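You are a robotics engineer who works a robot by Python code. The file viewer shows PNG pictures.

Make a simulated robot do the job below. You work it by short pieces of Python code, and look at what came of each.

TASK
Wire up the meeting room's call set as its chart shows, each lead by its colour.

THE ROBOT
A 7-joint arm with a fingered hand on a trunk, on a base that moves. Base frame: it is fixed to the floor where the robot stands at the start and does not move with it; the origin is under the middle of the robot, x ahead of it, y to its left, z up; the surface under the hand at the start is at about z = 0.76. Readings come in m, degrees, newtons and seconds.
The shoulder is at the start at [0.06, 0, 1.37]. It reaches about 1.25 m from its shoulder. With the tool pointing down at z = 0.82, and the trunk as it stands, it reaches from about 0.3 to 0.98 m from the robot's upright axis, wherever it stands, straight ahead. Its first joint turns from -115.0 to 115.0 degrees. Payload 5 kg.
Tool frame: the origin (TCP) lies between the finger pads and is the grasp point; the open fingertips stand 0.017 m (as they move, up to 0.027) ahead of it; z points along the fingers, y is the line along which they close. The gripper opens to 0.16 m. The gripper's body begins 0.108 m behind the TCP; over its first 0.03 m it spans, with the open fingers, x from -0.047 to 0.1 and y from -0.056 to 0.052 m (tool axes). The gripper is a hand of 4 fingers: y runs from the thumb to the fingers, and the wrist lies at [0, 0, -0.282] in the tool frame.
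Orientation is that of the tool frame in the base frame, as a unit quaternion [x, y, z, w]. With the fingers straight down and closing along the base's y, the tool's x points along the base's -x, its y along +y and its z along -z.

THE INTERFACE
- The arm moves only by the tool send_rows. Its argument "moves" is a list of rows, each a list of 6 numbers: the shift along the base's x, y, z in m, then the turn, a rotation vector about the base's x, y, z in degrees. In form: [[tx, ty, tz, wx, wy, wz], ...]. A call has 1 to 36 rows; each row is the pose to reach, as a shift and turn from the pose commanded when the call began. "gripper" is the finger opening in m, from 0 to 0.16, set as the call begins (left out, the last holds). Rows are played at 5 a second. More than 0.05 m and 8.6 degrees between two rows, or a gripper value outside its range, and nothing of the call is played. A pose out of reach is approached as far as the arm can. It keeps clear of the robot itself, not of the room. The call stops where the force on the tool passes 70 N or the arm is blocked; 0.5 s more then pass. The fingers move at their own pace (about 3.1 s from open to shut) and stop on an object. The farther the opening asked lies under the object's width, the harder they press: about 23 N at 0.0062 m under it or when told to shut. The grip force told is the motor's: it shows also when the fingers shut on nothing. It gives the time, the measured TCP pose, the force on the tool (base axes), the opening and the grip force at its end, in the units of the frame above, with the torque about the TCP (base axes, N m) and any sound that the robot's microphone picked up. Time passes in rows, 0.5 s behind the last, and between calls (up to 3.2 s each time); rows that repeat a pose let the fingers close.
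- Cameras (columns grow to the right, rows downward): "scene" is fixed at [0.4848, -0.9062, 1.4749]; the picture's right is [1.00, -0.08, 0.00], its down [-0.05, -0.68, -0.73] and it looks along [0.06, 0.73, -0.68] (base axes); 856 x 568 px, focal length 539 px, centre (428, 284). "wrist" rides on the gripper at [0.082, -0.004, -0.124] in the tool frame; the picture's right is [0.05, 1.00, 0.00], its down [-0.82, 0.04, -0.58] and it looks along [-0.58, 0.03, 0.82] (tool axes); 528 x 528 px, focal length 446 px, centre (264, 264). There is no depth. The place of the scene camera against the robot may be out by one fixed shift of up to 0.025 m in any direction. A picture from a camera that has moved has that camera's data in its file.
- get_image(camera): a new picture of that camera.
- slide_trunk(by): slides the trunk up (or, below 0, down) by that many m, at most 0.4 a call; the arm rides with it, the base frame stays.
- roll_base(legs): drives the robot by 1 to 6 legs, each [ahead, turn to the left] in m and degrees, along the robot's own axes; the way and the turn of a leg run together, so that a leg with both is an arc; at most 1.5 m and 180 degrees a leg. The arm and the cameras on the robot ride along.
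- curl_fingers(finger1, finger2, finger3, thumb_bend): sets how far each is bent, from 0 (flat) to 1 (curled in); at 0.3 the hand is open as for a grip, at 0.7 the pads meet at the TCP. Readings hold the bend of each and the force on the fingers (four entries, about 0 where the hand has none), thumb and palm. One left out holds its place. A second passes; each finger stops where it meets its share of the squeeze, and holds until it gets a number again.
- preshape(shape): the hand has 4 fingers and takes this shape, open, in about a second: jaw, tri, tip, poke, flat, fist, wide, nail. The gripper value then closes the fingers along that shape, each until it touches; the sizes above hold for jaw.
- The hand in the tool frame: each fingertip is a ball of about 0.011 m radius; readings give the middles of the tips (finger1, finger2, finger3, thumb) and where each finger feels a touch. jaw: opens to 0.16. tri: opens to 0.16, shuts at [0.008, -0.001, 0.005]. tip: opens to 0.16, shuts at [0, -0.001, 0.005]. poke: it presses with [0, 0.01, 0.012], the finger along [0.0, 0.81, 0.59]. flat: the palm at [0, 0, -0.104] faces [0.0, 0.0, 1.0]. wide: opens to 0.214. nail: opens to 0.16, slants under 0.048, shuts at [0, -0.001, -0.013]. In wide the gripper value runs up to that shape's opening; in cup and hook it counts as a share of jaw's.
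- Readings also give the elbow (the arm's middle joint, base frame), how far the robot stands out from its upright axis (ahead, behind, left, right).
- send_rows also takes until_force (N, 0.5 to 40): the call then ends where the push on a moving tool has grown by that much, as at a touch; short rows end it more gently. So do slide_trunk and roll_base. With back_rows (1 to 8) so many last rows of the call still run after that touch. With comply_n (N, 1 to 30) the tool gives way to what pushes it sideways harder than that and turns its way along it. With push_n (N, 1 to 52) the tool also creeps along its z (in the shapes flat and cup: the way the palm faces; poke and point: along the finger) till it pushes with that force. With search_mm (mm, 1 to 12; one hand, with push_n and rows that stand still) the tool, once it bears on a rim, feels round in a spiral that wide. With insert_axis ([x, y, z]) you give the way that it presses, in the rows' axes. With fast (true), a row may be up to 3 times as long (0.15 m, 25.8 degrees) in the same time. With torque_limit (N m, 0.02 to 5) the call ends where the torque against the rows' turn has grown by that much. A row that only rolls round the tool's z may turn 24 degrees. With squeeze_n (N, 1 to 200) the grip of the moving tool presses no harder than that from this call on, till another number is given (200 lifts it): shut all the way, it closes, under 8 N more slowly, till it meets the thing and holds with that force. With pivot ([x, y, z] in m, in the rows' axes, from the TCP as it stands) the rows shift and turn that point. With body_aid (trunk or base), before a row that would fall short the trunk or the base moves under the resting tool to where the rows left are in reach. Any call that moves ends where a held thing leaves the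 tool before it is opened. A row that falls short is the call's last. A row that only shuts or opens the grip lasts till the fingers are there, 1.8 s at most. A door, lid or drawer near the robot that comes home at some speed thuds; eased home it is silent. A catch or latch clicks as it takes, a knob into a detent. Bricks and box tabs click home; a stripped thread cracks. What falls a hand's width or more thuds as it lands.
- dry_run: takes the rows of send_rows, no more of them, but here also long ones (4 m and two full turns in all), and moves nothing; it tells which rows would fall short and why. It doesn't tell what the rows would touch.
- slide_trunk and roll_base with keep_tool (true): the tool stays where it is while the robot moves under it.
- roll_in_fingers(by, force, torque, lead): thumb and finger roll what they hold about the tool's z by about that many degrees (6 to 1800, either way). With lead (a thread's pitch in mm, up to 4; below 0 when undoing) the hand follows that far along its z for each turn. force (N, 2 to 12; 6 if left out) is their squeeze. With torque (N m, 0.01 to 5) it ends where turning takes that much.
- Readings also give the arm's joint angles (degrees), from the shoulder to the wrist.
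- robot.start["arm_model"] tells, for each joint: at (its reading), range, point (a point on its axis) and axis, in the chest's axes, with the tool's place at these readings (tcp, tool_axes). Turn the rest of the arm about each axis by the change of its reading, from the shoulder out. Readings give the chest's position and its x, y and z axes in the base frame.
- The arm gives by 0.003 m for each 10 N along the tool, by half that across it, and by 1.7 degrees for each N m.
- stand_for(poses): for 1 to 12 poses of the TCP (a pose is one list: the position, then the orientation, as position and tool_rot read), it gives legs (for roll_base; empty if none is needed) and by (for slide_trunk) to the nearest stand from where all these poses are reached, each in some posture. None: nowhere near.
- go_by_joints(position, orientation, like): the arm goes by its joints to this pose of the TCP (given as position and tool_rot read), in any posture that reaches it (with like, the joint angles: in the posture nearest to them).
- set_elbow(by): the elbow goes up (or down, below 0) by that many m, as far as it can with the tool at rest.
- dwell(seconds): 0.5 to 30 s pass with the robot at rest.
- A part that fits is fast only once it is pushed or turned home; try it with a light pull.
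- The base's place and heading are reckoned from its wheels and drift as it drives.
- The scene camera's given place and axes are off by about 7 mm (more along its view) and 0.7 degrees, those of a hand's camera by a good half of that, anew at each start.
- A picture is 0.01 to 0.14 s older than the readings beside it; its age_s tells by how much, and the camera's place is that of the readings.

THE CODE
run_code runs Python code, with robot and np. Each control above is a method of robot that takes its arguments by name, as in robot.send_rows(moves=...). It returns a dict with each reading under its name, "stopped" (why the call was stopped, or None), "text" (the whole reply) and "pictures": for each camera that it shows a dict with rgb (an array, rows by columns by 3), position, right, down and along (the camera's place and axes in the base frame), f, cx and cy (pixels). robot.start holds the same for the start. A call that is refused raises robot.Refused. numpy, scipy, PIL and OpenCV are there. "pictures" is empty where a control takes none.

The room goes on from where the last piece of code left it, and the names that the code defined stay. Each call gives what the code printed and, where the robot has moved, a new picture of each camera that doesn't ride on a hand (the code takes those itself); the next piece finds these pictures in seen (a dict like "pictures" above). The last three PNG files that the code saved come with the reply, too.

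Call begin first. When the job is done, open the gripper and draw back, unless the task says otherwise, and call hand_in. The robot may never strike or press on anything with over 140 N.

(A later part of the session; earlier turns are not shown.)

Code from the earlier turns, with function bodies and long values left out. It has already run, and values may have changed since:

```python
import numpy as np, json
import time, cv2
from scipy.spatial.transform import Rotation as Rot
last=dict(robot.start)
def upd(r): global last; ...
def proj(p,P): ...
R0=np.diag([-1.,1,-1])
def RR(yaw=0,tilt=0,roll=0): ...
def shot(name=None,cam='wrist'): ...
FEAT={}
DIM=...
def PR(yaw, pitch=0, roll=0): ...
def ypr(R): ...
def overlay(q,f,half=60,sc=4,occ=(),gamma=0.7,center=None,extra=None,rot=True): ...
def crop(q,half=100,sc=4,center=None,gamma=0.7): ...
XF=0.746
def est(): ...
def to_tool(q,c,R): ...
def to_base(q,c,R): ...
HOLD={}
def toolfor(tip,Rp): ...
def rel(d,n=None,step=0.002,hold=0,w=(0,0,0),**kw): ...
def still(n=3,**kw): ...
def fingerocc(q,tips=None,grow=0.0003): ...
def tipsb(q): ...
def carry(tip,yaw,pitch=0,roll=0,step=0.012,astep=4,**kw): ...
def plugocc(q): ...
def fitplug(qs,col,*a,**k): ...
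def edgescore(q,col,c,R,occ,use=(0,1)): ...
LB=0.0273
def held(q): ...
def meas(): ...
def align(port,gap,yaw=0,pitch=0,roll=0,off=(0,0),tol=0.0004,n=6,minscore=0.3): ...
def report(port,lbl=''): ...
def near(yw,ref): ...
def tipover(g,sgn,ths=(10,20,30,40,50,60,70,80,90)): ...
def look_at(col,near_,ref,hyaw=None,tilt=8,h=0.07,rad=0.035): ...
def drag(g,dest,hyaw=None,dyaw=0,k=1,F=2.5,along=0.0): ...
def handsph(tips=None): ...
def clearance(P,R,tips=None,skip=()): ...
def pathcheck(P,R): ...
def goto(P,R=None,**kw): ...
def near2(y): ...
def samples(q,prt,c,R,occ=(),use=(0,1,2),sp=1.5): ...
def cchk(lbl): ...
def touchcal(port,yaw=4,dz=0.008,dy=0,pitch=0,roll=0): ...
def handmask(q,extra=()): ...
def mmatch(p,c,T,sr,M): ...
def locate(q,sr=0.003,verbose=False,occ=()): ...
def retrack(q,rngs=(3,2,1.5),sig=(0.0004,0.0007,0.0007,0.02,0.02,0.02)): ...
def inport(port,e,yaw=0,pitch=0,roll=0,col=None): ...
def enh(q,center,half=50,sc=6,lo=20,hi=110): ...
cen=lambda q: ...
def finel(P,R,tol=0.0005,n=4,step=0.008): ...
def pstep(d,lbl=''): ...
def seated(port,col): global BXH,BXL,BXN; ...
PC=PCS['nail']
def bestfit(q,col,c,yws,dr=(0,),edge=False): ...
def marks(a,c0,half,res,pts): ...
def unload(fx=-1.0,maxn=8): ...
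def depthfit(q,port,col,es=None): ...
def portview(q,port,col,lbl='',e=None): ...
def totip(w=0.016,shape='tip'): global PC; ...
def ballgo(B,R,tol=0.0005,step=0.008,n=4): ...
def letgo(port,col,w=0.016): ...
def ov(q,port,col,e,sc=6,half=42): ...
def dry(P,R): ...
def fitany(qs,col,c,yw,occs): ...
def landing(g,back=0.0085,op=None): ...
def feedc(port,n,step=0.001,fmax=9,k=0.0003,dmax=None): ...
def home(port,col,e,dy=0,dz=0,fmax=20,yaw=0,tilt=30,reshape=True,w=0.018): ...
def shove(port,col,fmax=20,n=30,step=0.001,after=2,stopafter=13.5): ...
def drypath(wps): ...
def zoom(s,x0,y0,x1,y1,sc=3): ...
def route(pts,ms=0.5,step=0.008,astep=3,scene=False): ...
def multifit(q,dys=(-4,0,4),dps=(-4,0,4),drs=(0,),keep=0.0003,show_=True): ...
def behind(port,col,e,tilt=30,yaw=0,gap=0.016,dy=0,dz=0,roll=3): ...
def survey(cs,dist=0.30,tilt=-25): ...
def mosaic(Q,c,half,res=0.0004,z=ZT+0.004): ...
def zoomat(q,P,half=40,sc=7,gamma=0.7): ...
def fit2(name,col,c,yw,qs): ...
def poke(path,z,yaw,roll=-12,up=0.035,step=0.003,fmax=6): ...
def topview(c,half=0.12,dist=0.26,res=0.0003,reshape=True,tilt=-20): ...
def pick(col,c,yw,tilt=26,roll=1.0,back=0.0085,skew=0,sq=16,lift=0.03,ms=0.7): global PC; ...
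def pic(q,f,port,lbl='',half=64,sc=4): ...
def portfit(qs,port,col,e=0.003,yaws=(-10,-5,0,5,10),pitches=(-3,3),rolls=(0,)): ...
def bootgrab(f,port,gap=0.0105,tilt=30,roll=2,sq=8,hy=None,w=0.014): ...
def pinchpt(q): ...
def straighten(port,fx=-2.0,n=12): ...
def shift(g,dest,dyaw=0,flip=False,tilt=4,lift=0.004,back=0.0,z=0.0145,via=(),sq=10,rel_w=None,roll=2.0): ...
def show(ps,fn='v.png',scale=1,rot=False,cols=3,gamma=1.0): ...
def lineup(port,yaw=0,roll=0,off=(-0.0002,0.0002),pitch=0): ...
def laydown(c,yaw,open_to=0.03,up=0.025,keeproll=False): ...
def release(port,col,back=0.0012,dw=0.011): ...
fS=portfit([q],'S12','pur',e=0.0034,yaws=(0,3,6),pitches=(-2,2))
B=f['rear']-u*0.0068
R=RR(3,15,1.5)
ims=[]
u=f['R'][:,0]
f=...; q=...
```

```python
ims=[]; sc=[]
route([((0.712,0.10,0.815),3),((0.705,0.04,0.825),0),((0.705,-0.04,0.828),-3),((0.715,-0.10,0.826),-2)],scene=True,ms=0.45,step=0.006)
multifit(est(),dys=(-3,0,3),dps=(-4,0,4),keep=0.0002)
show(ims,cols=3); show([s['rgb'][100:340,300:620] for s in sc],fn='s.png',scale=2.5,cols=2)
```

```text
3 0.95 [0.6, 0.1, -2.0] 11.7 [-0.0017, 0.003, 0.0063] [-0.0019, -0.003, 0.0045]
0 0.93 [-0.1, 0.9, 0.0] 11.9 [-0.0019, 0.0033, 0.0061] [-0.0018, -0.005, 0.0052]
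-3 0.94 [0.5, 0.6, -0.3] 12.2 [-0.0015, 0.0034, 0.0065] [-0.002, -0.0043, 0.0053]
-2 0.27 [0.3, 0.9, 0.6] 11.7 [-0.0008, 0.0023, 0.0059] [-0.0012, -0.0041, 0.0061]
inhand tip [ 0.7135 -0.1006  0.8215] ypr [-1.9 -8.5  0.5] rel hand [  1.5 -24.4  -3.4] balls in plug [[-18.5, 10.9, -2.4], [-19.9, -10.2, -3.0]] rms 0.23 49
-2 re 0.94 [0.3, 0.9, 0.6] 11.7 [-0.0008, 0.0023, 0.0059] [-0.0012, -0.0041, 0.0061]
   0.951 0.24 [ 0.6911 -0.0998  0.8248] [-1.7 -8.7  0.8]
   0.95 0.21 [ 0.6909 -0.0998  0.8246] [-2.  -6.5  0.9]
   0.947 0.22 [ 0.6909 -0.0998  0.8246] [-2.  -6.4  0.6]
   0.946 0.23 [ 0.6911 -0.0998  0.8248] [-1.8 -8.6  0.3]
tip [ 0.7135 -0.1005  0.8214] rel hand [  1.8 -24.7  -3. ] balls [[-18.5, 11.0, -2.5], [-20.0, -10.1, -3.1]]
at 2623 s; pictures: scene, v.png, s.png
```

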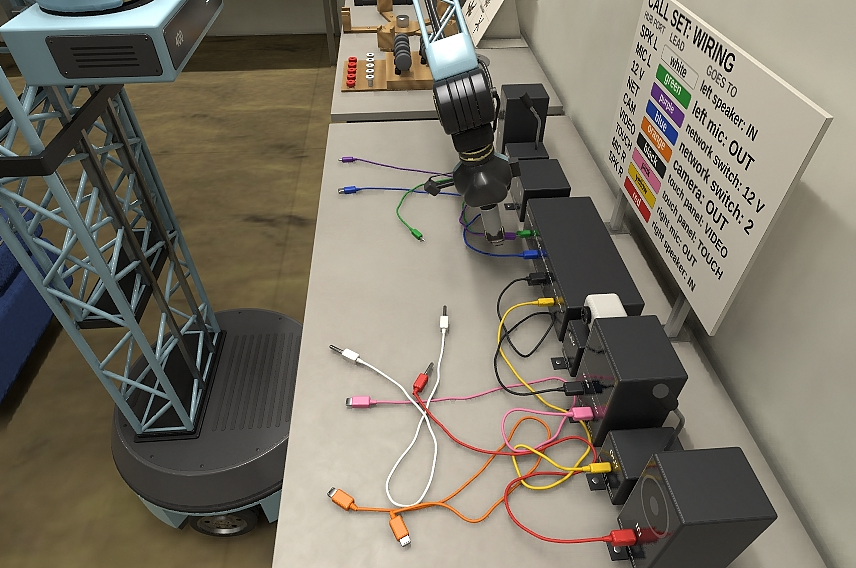

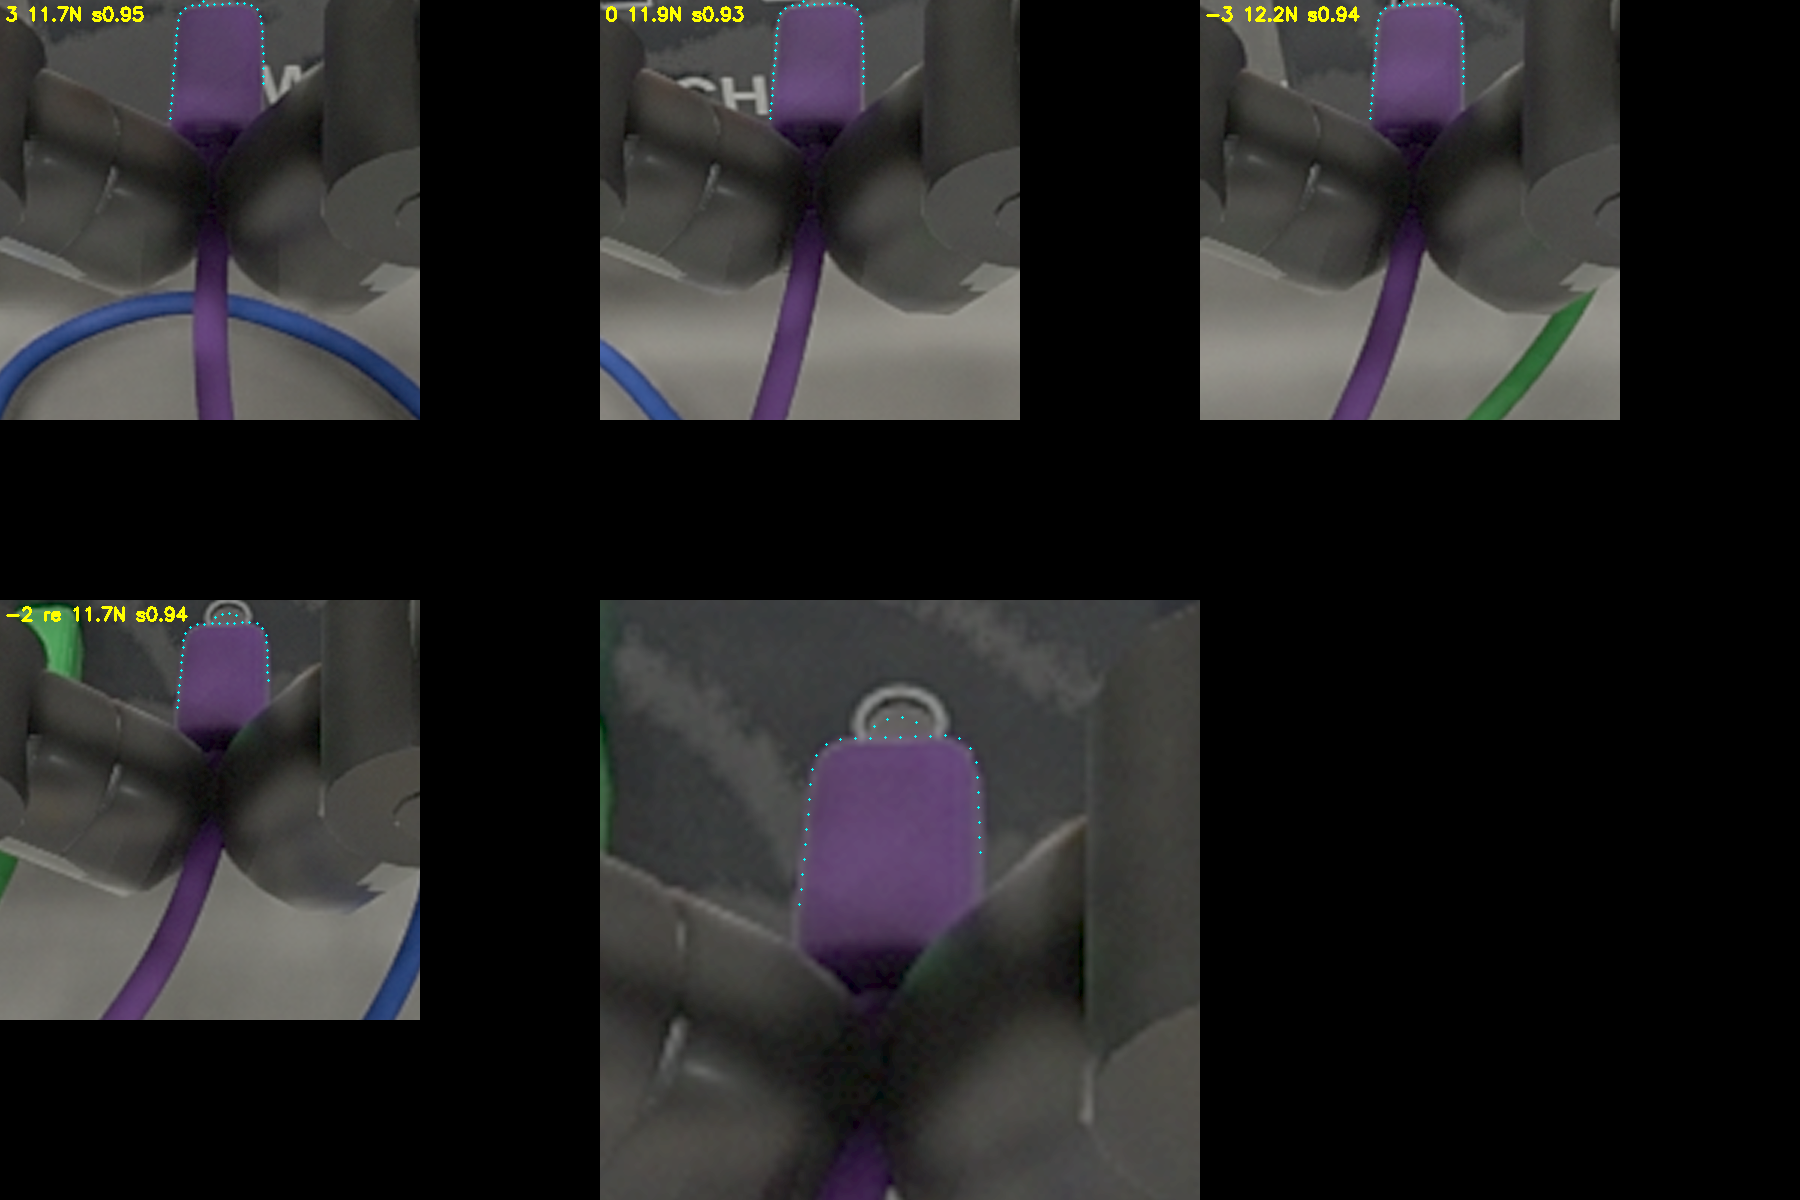

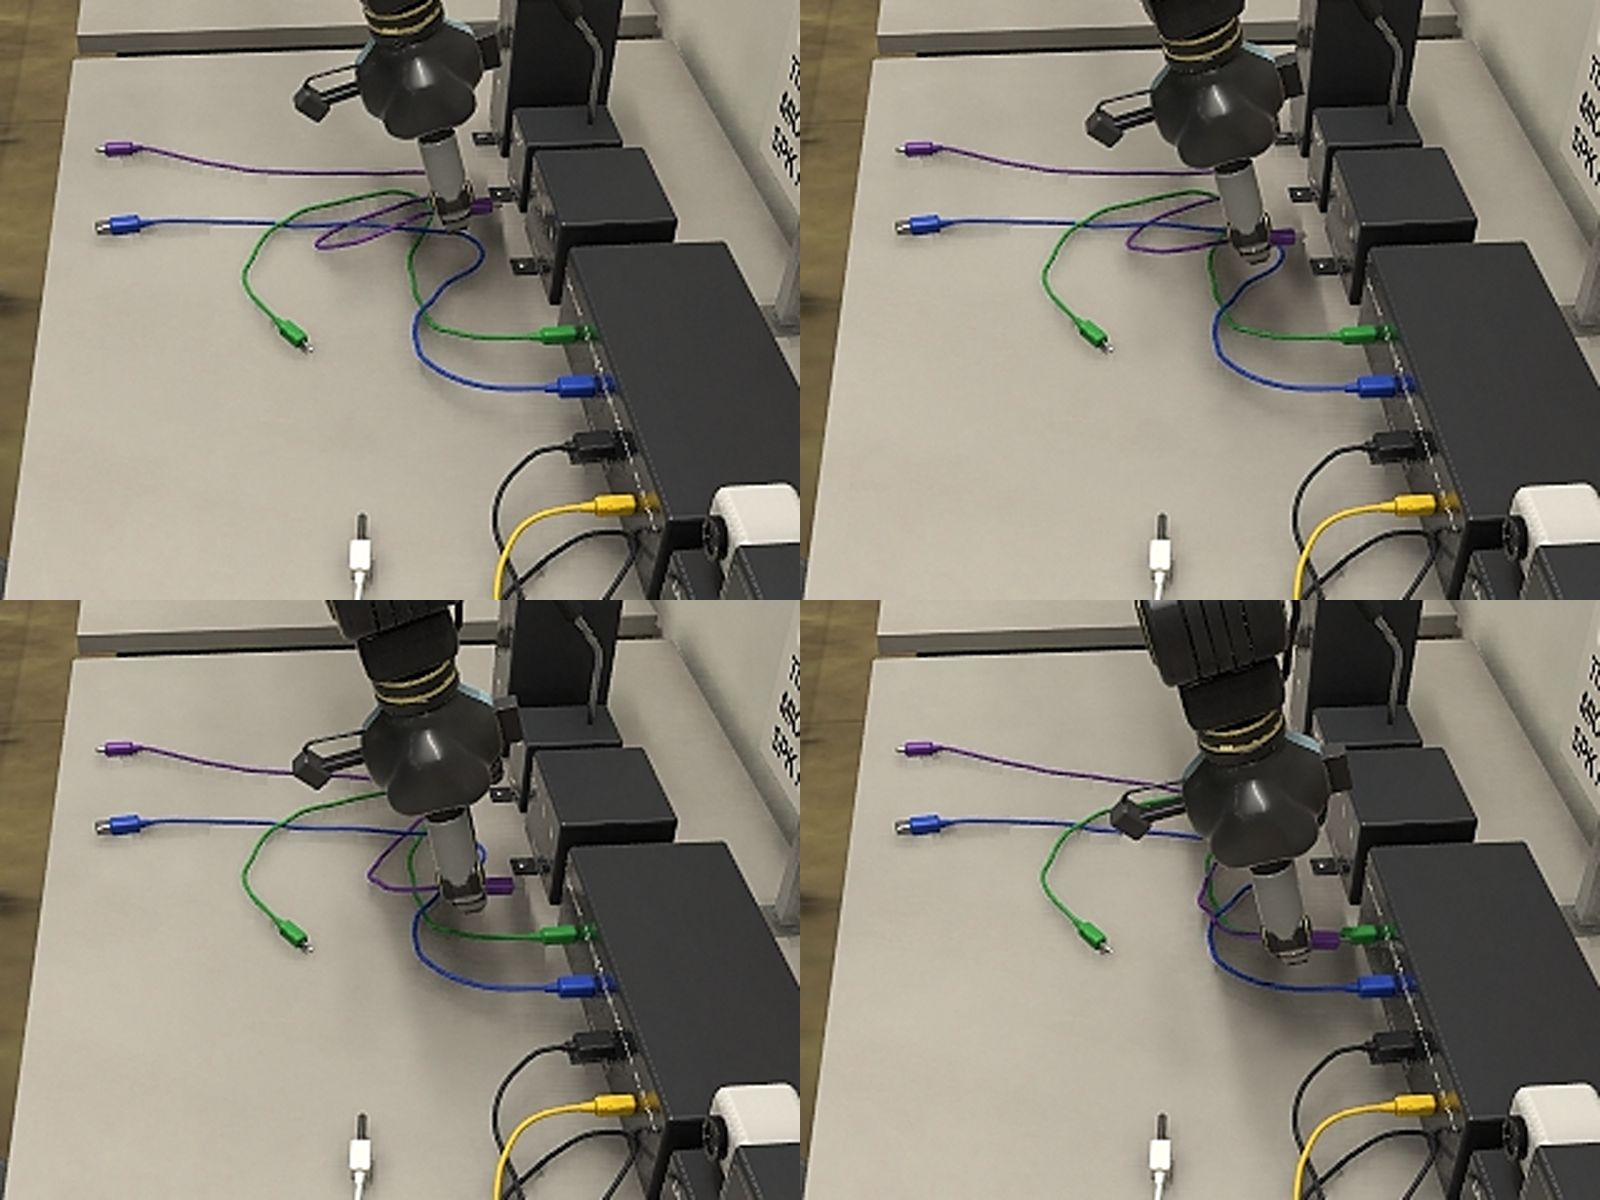

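```python
ims=[]
rel([-0.004,0,-0.008],step=0.004,hold=2)
q=est(); f=held(q); print(f['score'],last['finger forces'],last['touch'],last['fingertips'])
ims.append(crop(q,40,8,center=proj(q,f['c']),gamma=0.5)); ims.append(overlay(q,f,40,8,fingerocc(q),center=proj(q,f['c']),gamma=0.5))
s=shot(cam='scene'); ims.append(cv2.resize(s['rgb'][205:275,470:550],None,fx=8,fy=8,interpolation=cv2.INTER_CUBIC))
show(ims)
```

```text
0.9071288845594295 [0.0, 11.7, 0.1, 0.1, 11.8, 0.0] [None, [-0.0006, 0.0019, 0.006], None, [-0.0008, -0.0041, 0.0062]] [[0.0303, 0.1212, -0.0122], [-0.0001, 0.0087, 0.005], [-0.0295, 0.12, -0.0098], [0.0004, -0.0124, 0.0039]]
at 2624 s; pictures: scene, v.png
```

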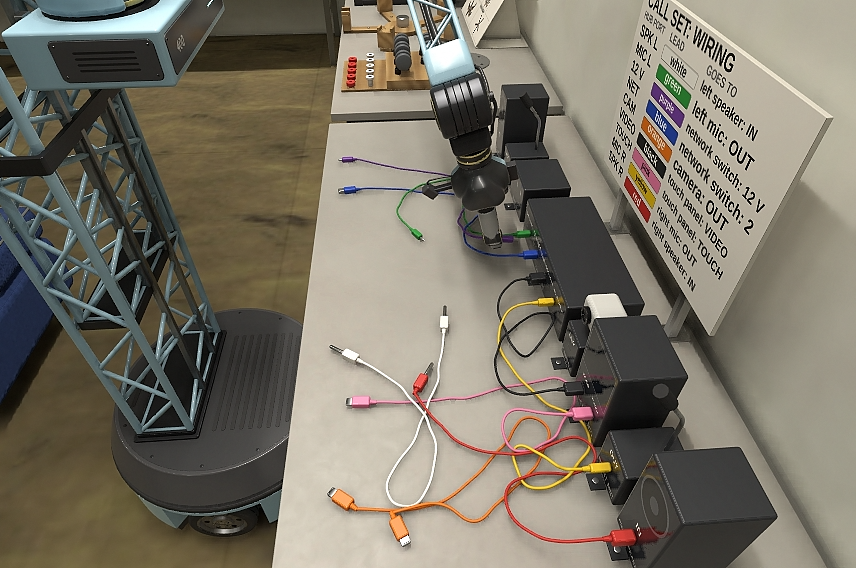

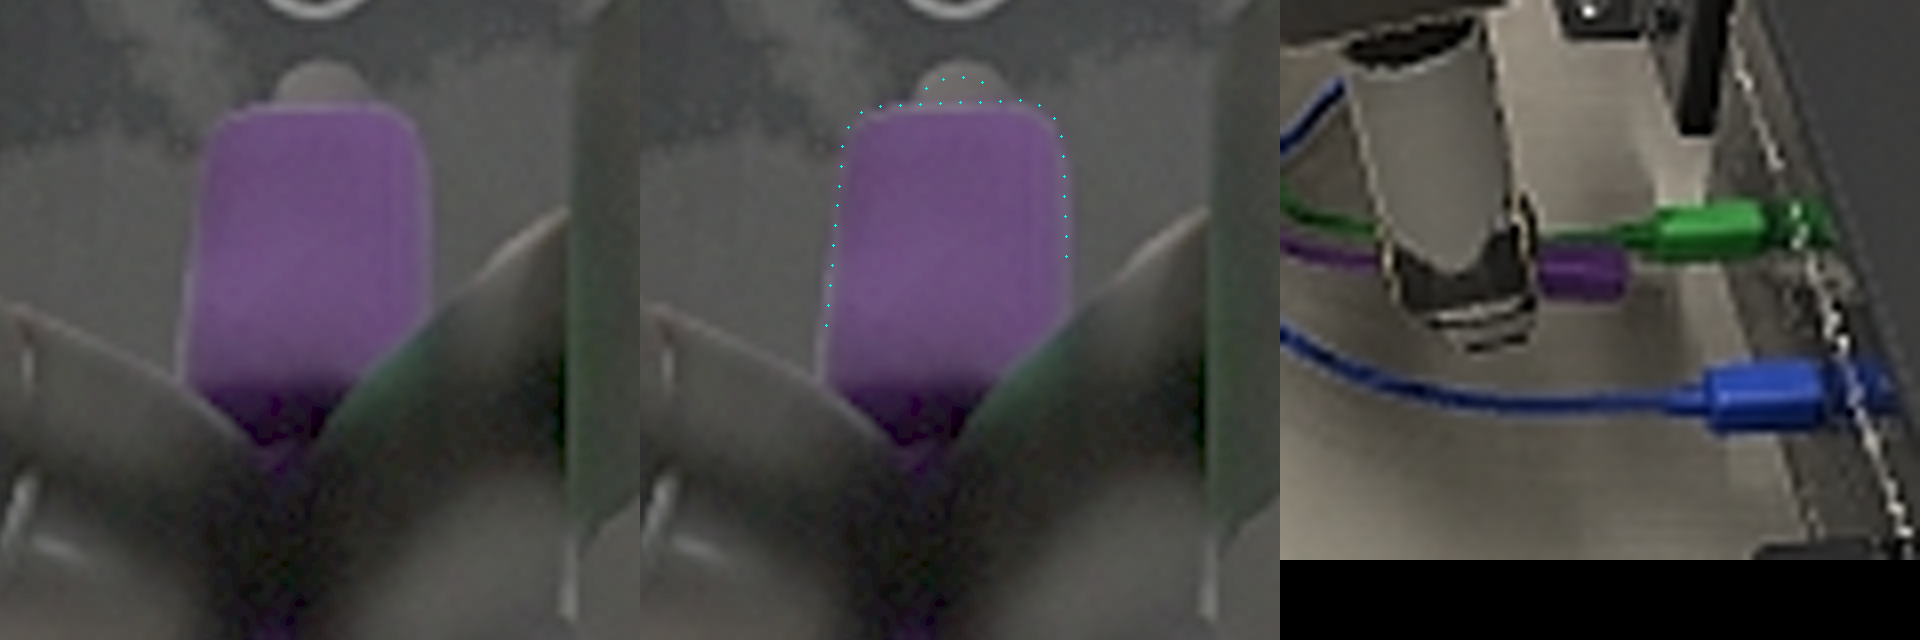

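```python
def pitchscan(q,ps=(-3,0,3,6,9),half=40,k=8):
    col=HOLD['col']; c0,R0_=to_base(q,HOLD['c'],HOLD['R']); occ=fingerocc(q); H=DIM[col][1]; out=[]; cen=proj(q,c0)
    for dp in ps:
        f=fitplug([q],col,c0,R0_@PR(0,dp,0),[occ],sig=[0.003,0.003,0.003,0.04,0.0002,0.04],use=(0,1),rngs=(6,4,3,2,1.5))
        f['score']=edgescore(q,col,f['c'],f['R'],occ); f['tip']=f['c']+f['R'][:,0]*(LB/2+DIM[col][2][0])
        re=np.array([f['c']+f['R']@[-LB/2+0.0004,s*0.004,H/2-0.0004] for s in (-1,1)])
        a=overlay(q,f,half,k,occ,center=cen,gamma=0.5,extra=[(proj(q,re),(255,255,0))]); cv2.putText(a,'%.0f'%ypr(R0@to_tool(q,f['c'],f['R'])[1])[1],(5,20),0,0.6,(255,255,0),2); ims.append(a)
        print(dp,round(f['score'],3),round(f['rms'],2),'tip',f['tip'],ypr(f['R']).round(1),'balls',np.round(1000*(tipsb(q)[[1,3]]-f['c'])@f['R'],1).tolist()); out.append(f)
    return out
ims=[]; out=pitchscan(q,ps=(0,2.5,5,7.5,10,12.5)); show(ims)
```

```text
0 0.934 0.25 tip [ 0.712  -0.1009  0.8134] [-2.2 -8.8 -0.5] balls [[-20.4, 10.8, -1.2], [-21.8, -10.3, -2.2]]
2.5 0.932 0.24 tip [ 0.712  -0.101   0.8139] [-2.7 -6.3 -0.6] balls [[-20.5, 10.6, 0.1], [-21.7, -10.5, -0.9]]
5 0.934 0.25 tip [ 0.7118 -0.1011  0.8147] [-2.9 -3.8 -0.6] balls [[-20.3, 10.4, 1.3], [-21.4, -10.7, 0.4]]
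7.5 0.935 0.25 tip [ 0.7118 -0.1012  0.8153] [-3.3 -1.3 -0.7] balls [[-20.2, 10.2, 2.5], [-21.2, -10.9, 1.6]]
10 0.931 0.26 tip [ 0.7118 -0.1012  0.8159] [-3.5  1.2 -0.7] balls [[-20.1, 10.1, 3.8], [-21.0, -11.0, 2.9]]
12.5 0.927 0.26 tip [ 0.7115 -0.1013  0.8167] [-3.8  3.7 -0.8] balls [[-19.7, 9.9, 4.9], [-20.6, -11.2, 4.0]]
at 2624 s; pictures: v.png
```

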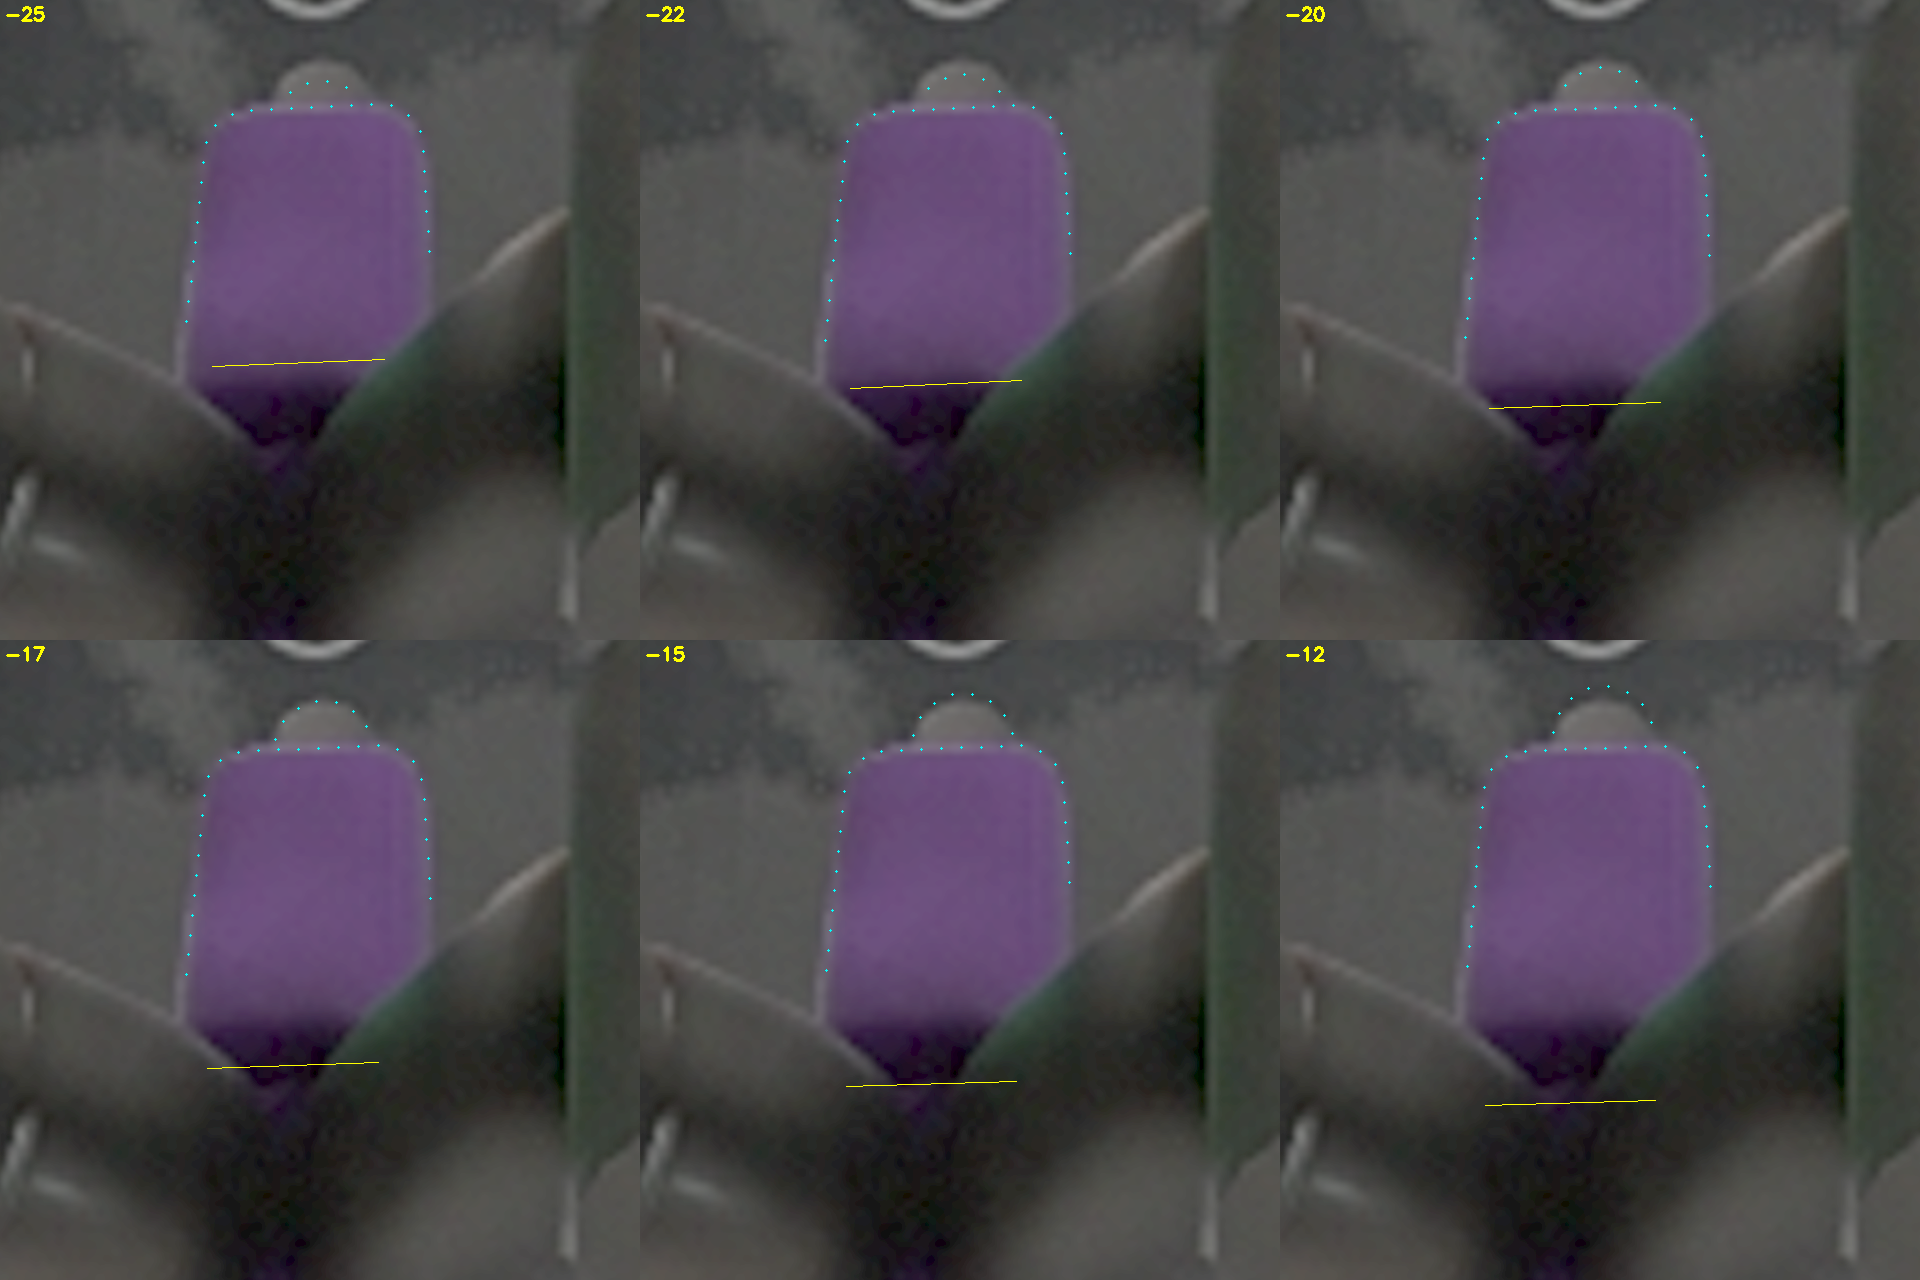

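```python
ims=[]
fa,fb=out[1],out[2]; c=0.35*fa['c']+0.65*fb['c']; Rm=Rot.from_matrix([fa['R'],fb['R']]).mean([0.35,0.65]).as_matrix()
HOLD['c'],HOLD['R']=to_tool(q,c,Rm)
def bfit(q,store=True,verbose=True):
    """refit a boot-pinched plug: it may only turn about the pinch"""
    col=HOLD['col']; c0,R0_=to_base(q,HOLD['c'],HOLD['R']); occ=fingerocc(q); g=q['Pt']+q['Rt']@PC; gp=R0_.T@(g-c0); res=[]
    for dp in (-3,0,3):
        Rn=R0_@PR(0,dp,0); cn=g-Rn@gp
        f=fitplug([q],col,cn,Rn,[occ],sig=[0.002,0.002,0.002,0.05,0.05,0.05],use=(0,1),rngs=(4,3,2,1.5),prior=lambda c,R,W,H:list((R.T@(g-c)-gp)/np.array([0.0001,0.0005,0.00015])))
        f['score']=edgescore(q,col,f['c'],f['R'],occ); res.append(f)
    f=max(res,key=lambda f:f['score'])
    if store: HOLD['c'],HOLD['R']=to_tool(q,f['c'],f['R'])
    f['tip']=f['c']+f['R'][:,0]*(LB/2+DIM[col][2][0])
    if verbose: print('bfit',round(f['score'],2),'tip',f['tip'],'rel hand',ypr(R0@to_tool(q,f['c'],f['R'])[1]).round(1),'balls',np.round(1000*(tipsb(q)[[1,3]]-f['c'])@f['R'],1).tolist())
    return f
X=FEAT['h12']['X']
for e in (-0.008,-0.002,0.003):
    P,R=toolfor([XF+e,X[1],X[2]],PR(0,0,-3)); print(e,clearance(P,R,skip=('f3','f1','th')),clearance(P,R,skip=('f3','f1','f2')),clearance(P,R,skip=('f2','f1','th')),ypr(R@R0.T).round(1))
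carry([0.726,X[1],X[2]+0.006],0,0,-1,step=0.005,hold=2); bfit(est())
align('h12',0.009,yaw=0,roll=-1,n=3,tol=0.001); bfit(est())
align('h12',0.002,yaw=0,roll=-1,off=(0,0.0002)); bfit(est()); report('h12','al')
show(ims)
```

```text
-0.008 (0.0086, 'f2', 'boot_hMICL') (0.0091, 'th', 'boot_hNET') (0.016, 'f3', 'SW') [-1.5 20.4  2.1]
-0.002 (0.0038, 'f2', 'boot_hMICL') (0.0048, 'th', 'boot_hNET') (0.01, 'f3', 'SW') [-1.5 20.4  2.1]
0.003 (0.0008, 'f2', 'boot_hMICL') (0.0017, 'th', 'boot_hNET') (0.005, 'f3', 'SW') [-1.5 20.4  2.1]
bfit 0.95 tip [ 0.7259 -0.0995  0.8036] rel hand [  1.  -21.1  -4.2] balls [[-20.3, 10.6, 0.8], [-21.5, -10.5, -0.0]]
 align 1 [ 0.5  0.  -0.3] [-0.3 -0.1 -0.1] score 0.94
bfit 0.95 tip [ 0.7368 -0.0999  0.8003] rel hand [  0.7 -21.   -4. ] balls [[-20.4, 10.4, 0.8], [-21.5, -10.7, 0.0]]
 align 1 [-0.   0.3  0. ] [-0.   0.4  0.2] score 0.84
bfit 0.94 tip [ 0.744  -0.1007  0.8005] rel hand [  1.  -20.2  -4.1] balls [[-20.3, 10.3, 0.8], [-21.5, -10.8, 0.0]]
al depth -2.0 dy -0.0 dz 0.8 ypr [ 0.   1.2 -1.1] score 0.94 f3x 0.7356 F [-0.08, 0.19, -0.04] ff [0.1, 12.1, 0.0, 0.0, 11.7, 0.0]
at 2628 s; pictures: scene, v.png
```

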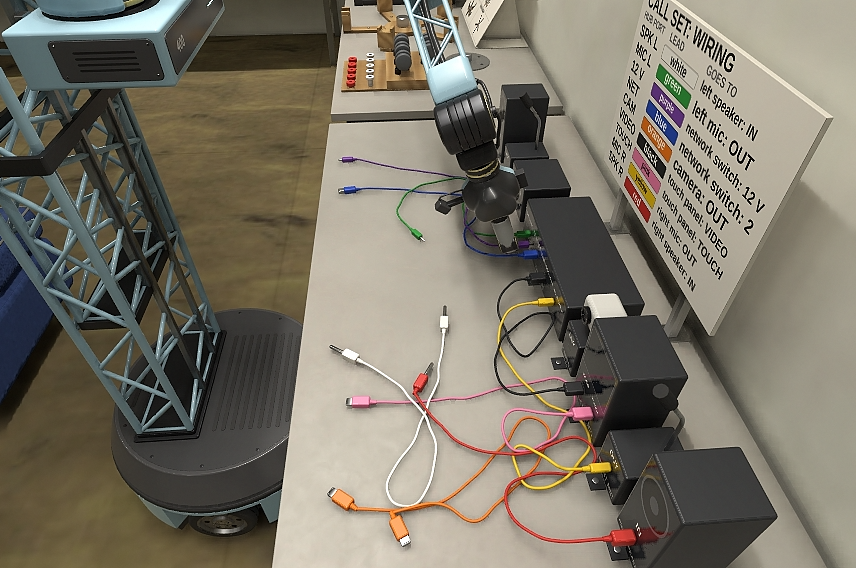

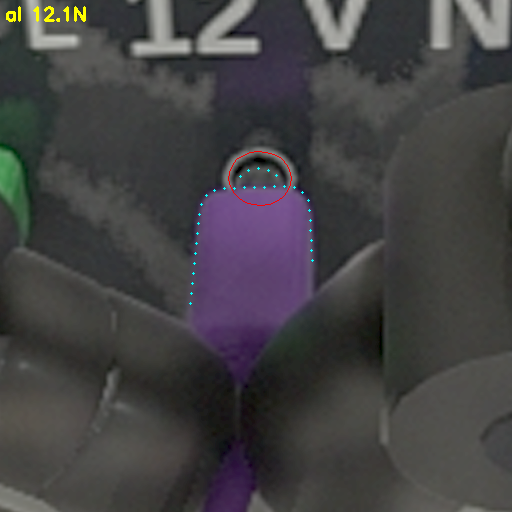

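```python
ims=[]
def feedv(port,n,step=0.001,fmax=5,off=(0,0),dmax=None):
    """feed straight in; the camera holds the side and height of the hand"""
    X=FEAT[port]['X']; q,f=meas()
    for i in range(n):
        e=X[1:]+np.array(off)-f['tip'][1:]; lat=np.where(np.abs(e)>0.0003,np.clip(e*0.7,-0.0005,0.0005),0)
        r=rel([step,lat[0],lat[1]],n=1,hold=3); F=r['mean force']; q,f=meas(); e=(f['tip']-[XF,X[1],X[2]])*1000
        print('depth %.1f dy %.1f dz %.1f'%tuple(e),F,r['finger forces'][1:5],'score %.2f'%f['score'],r.get('heard',''),r['stopped'] or '')
        if -F[0]-r['finger forces'][2]*0.85>fmax or r['stopped'] or r.get('heard') or r['finger forces'][2]>3.5 or (dmax and e[0]>dmax*1000): break
    pic(q,f,port,'fed'); return q,f
rel([0,0,-0.0006],n=1,hold=2)
q,f=feedv('h12',8,fmax=3.5)
show(ims)
```

```text
depth -0.9 dy -0.6 dz -0.3 [-0.96, 0.6, 0.08] [13.0, 0.0, 0.0, 11.9] score 0.70  
depth -0.1 dy 0.3 dz -0.3 [-1.88, 0.18, -0.01] [12.5, 0.1, 0.1, 12.8] score 0.87  
depth 0.4 dy 0.3 dz -0.3 [-3.06, -0.37, 0.38] [12.4, 0.0, 0.0, 13.1] score 0.87  
depth 1.2 dy 0.2 dz -0.1 [-4.18, -0.07, 0.07] [12.9, 0.0, 0.0, 13.2] score 0.90
at 2632 s; pictures: scene, v.png
```

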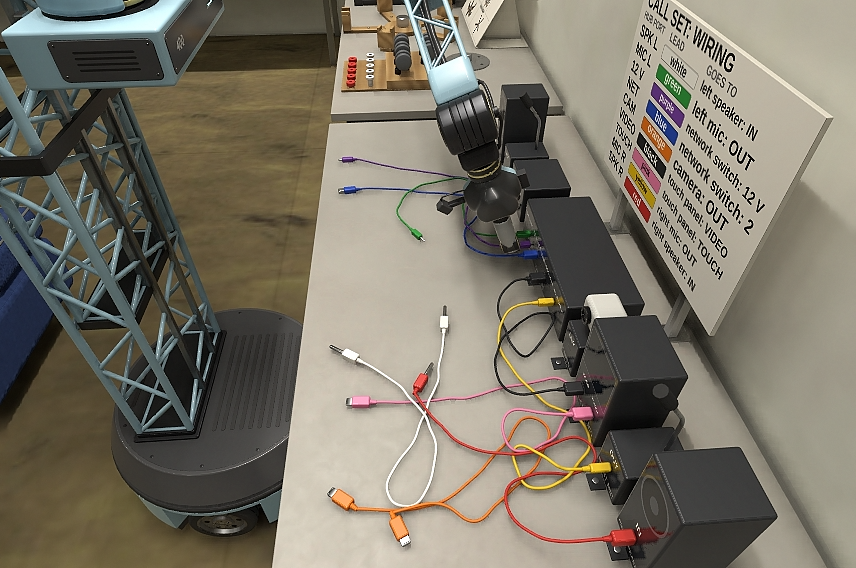

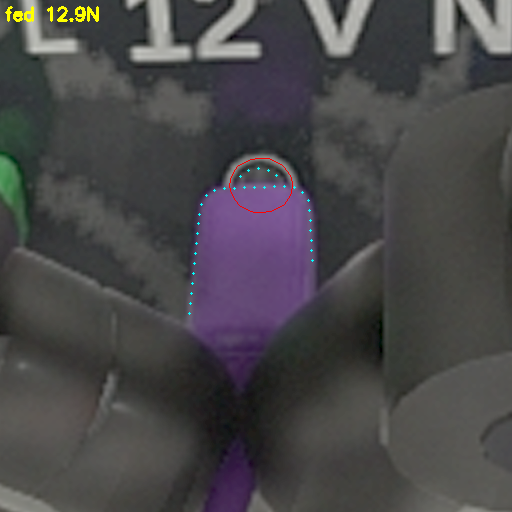

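```python
ims=[]
f=portfit([q],'h12','pur',e=0.002,yaws=(-2,0,2),pitches=(-2,2))
q,f=feedv('h12',2,fmax=6.5)
f=portfit([q],'h12','pur',e=0.003,yaws=(-2,0,2),pitches=(-2,2)); print(last['touch'],tipsb(q)[[1,3]])
ims.append(crop(q,40,8,center=proj(q,f['c']),gamma=0.5))
show(ims,cols=4)
```

```text
portfit depth 1.1 ypr [ 0.3 -0.5 -1.9] boot end [-45.3  -0.1   0.3] score 0.94
depth 2.2 dy 0.1 dz -0.2 [-5.08, 0.24, -0.51] [13.1, 0.1, 0.1, 13.3] score 0.94  
depth 2.5 dy -0.1 dz -0.1 [-6.12, 0.21, -0.19] [13.5, 0.0, 0.2, 13.3] score 0.92  
portfit depth 2.9 ypr [-0.5  2.3 -1.7] boot end [-43.4   0.3  -1.8] score 0.97
[None, [-0.0017, 0.002, 0.0061], None, [-0.0018, -0.0036, 0.0059]] [[ 0.7064 -0.09    0.799 ]
 [ 0.7043 -0.111   0.7987]]
at 2634 s; pictures: scene, v.png
```

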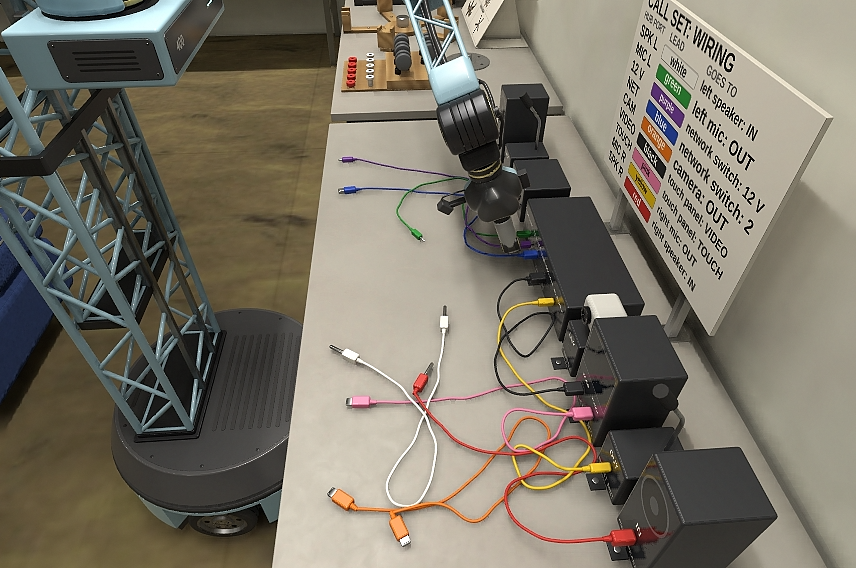

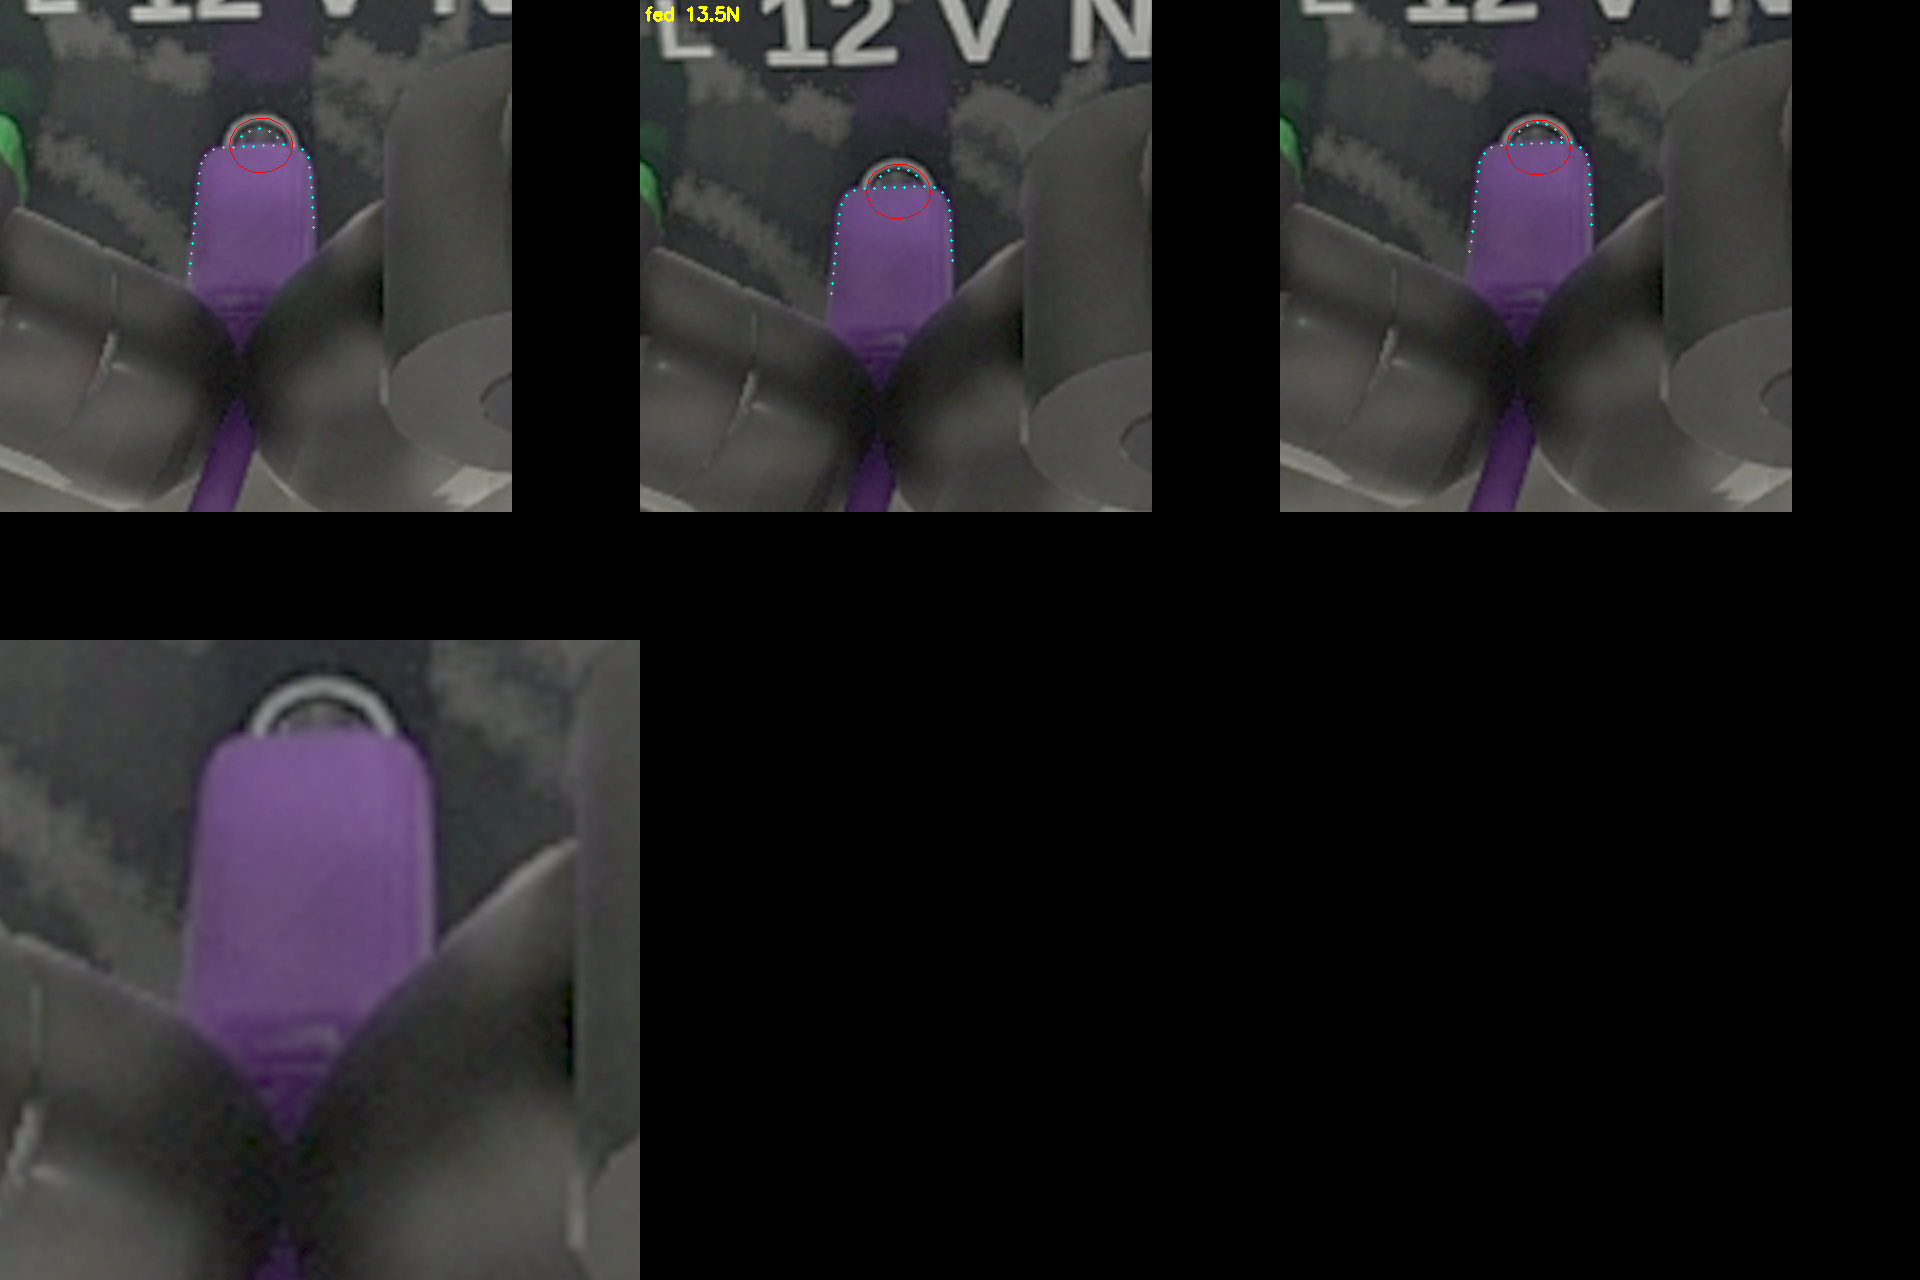

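```python
ims=[]
q,f=feedv('h12',3,fmax=9)
f=portfit([q],'h12','pur',e=0.004,yaws=(-2,0,2),pitches=(-2,2)); print(last['touch'],tipsb(q)[[1,3]])
show(ims,cols=4)
```

```text
depth 3.5 dy -0.1 dz -0.4 [-7.59, 0.14, -0.26] [13.6, 0.1, 0.1, 13.7] score 0.95  
depth 3.5 dy -0.1 dz -0.4 [-6.6, -0.12, -0.12] [13.5, 0.1, 0.0, 13.8] score 0.94  
depth 3.8 dy -0.2 dz 0.9 [-9.76, 0.34, -0.42] [14.3, 0.0, 0.0, 14.2] score 0.80  
portfit depth 3.8 ypr [-0.5 -1.1 -2.3] boot end [-42.5   0.2   0.8] score 0.96
[None, [-0.0015, 0.0027, 0.0061], None, [-0.0013, -0.0048, 0.0059]] [[ 0.7077 -0.0901  0.8002]
 [ 0.7056 -0.1112  0.7999]]
at 2637 s; pictures: scene, v.png
```

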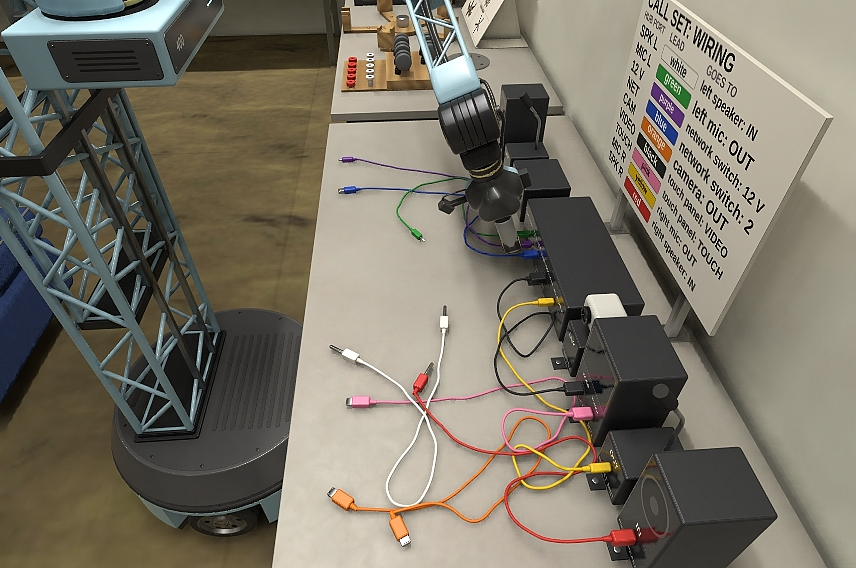

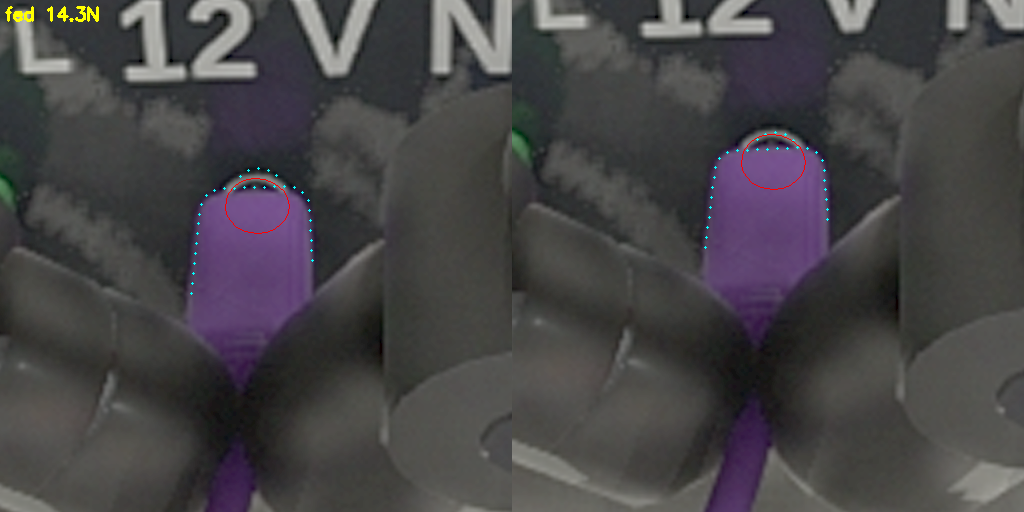

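```python
ims=[]
q,f=feedv('h12',9,fmax=19,off=(0,0.0003))
f=portfit([q],'h12','pur',e=0.007,yaws=(-2,0,2),pitches=(-2,2)); print(last['touch'],tipsb(q)[[1,3]])
show(ims,cols=4)
```

```text
depth 4.2 dy -0.8 dz -0.2 [-10.83, 0.73, 0.04] [15.6, 0.0, 0.0, 13.8] score 0.69  
depth 4.3 dy 0.2 dz 0.9 [-11.22, -0.5, -0.14] [14.5, 0.0, 0.0, 15.1] score 0.85  
depth 6.7 dy 0.2 dz 0.8 [-9.2, -0.26, 0.07] [14.0, 0.0, 0.0, 14.6] score 0.83  
depth 7.8 dy 0.3 dz 0.1 [-9.94, -0.27, 0.13] [14.2, 0.1, 0.0, 15.0] score 0.93 snap 
portfit depth 8.0 ypr [-1.1  1.  -1.7] boot end [-38.3   0.8  -0.7] score 0.97
[None, [-0.0006, 0.0028, 0.0058], None, [-0.0023, -0.005, 0.0062]] [[ 0.7107 -0.0888  0.7997]
 [ 0.7096 -0.1107  0.7991]]
at 2640 s; pictures: scene, v.png
```

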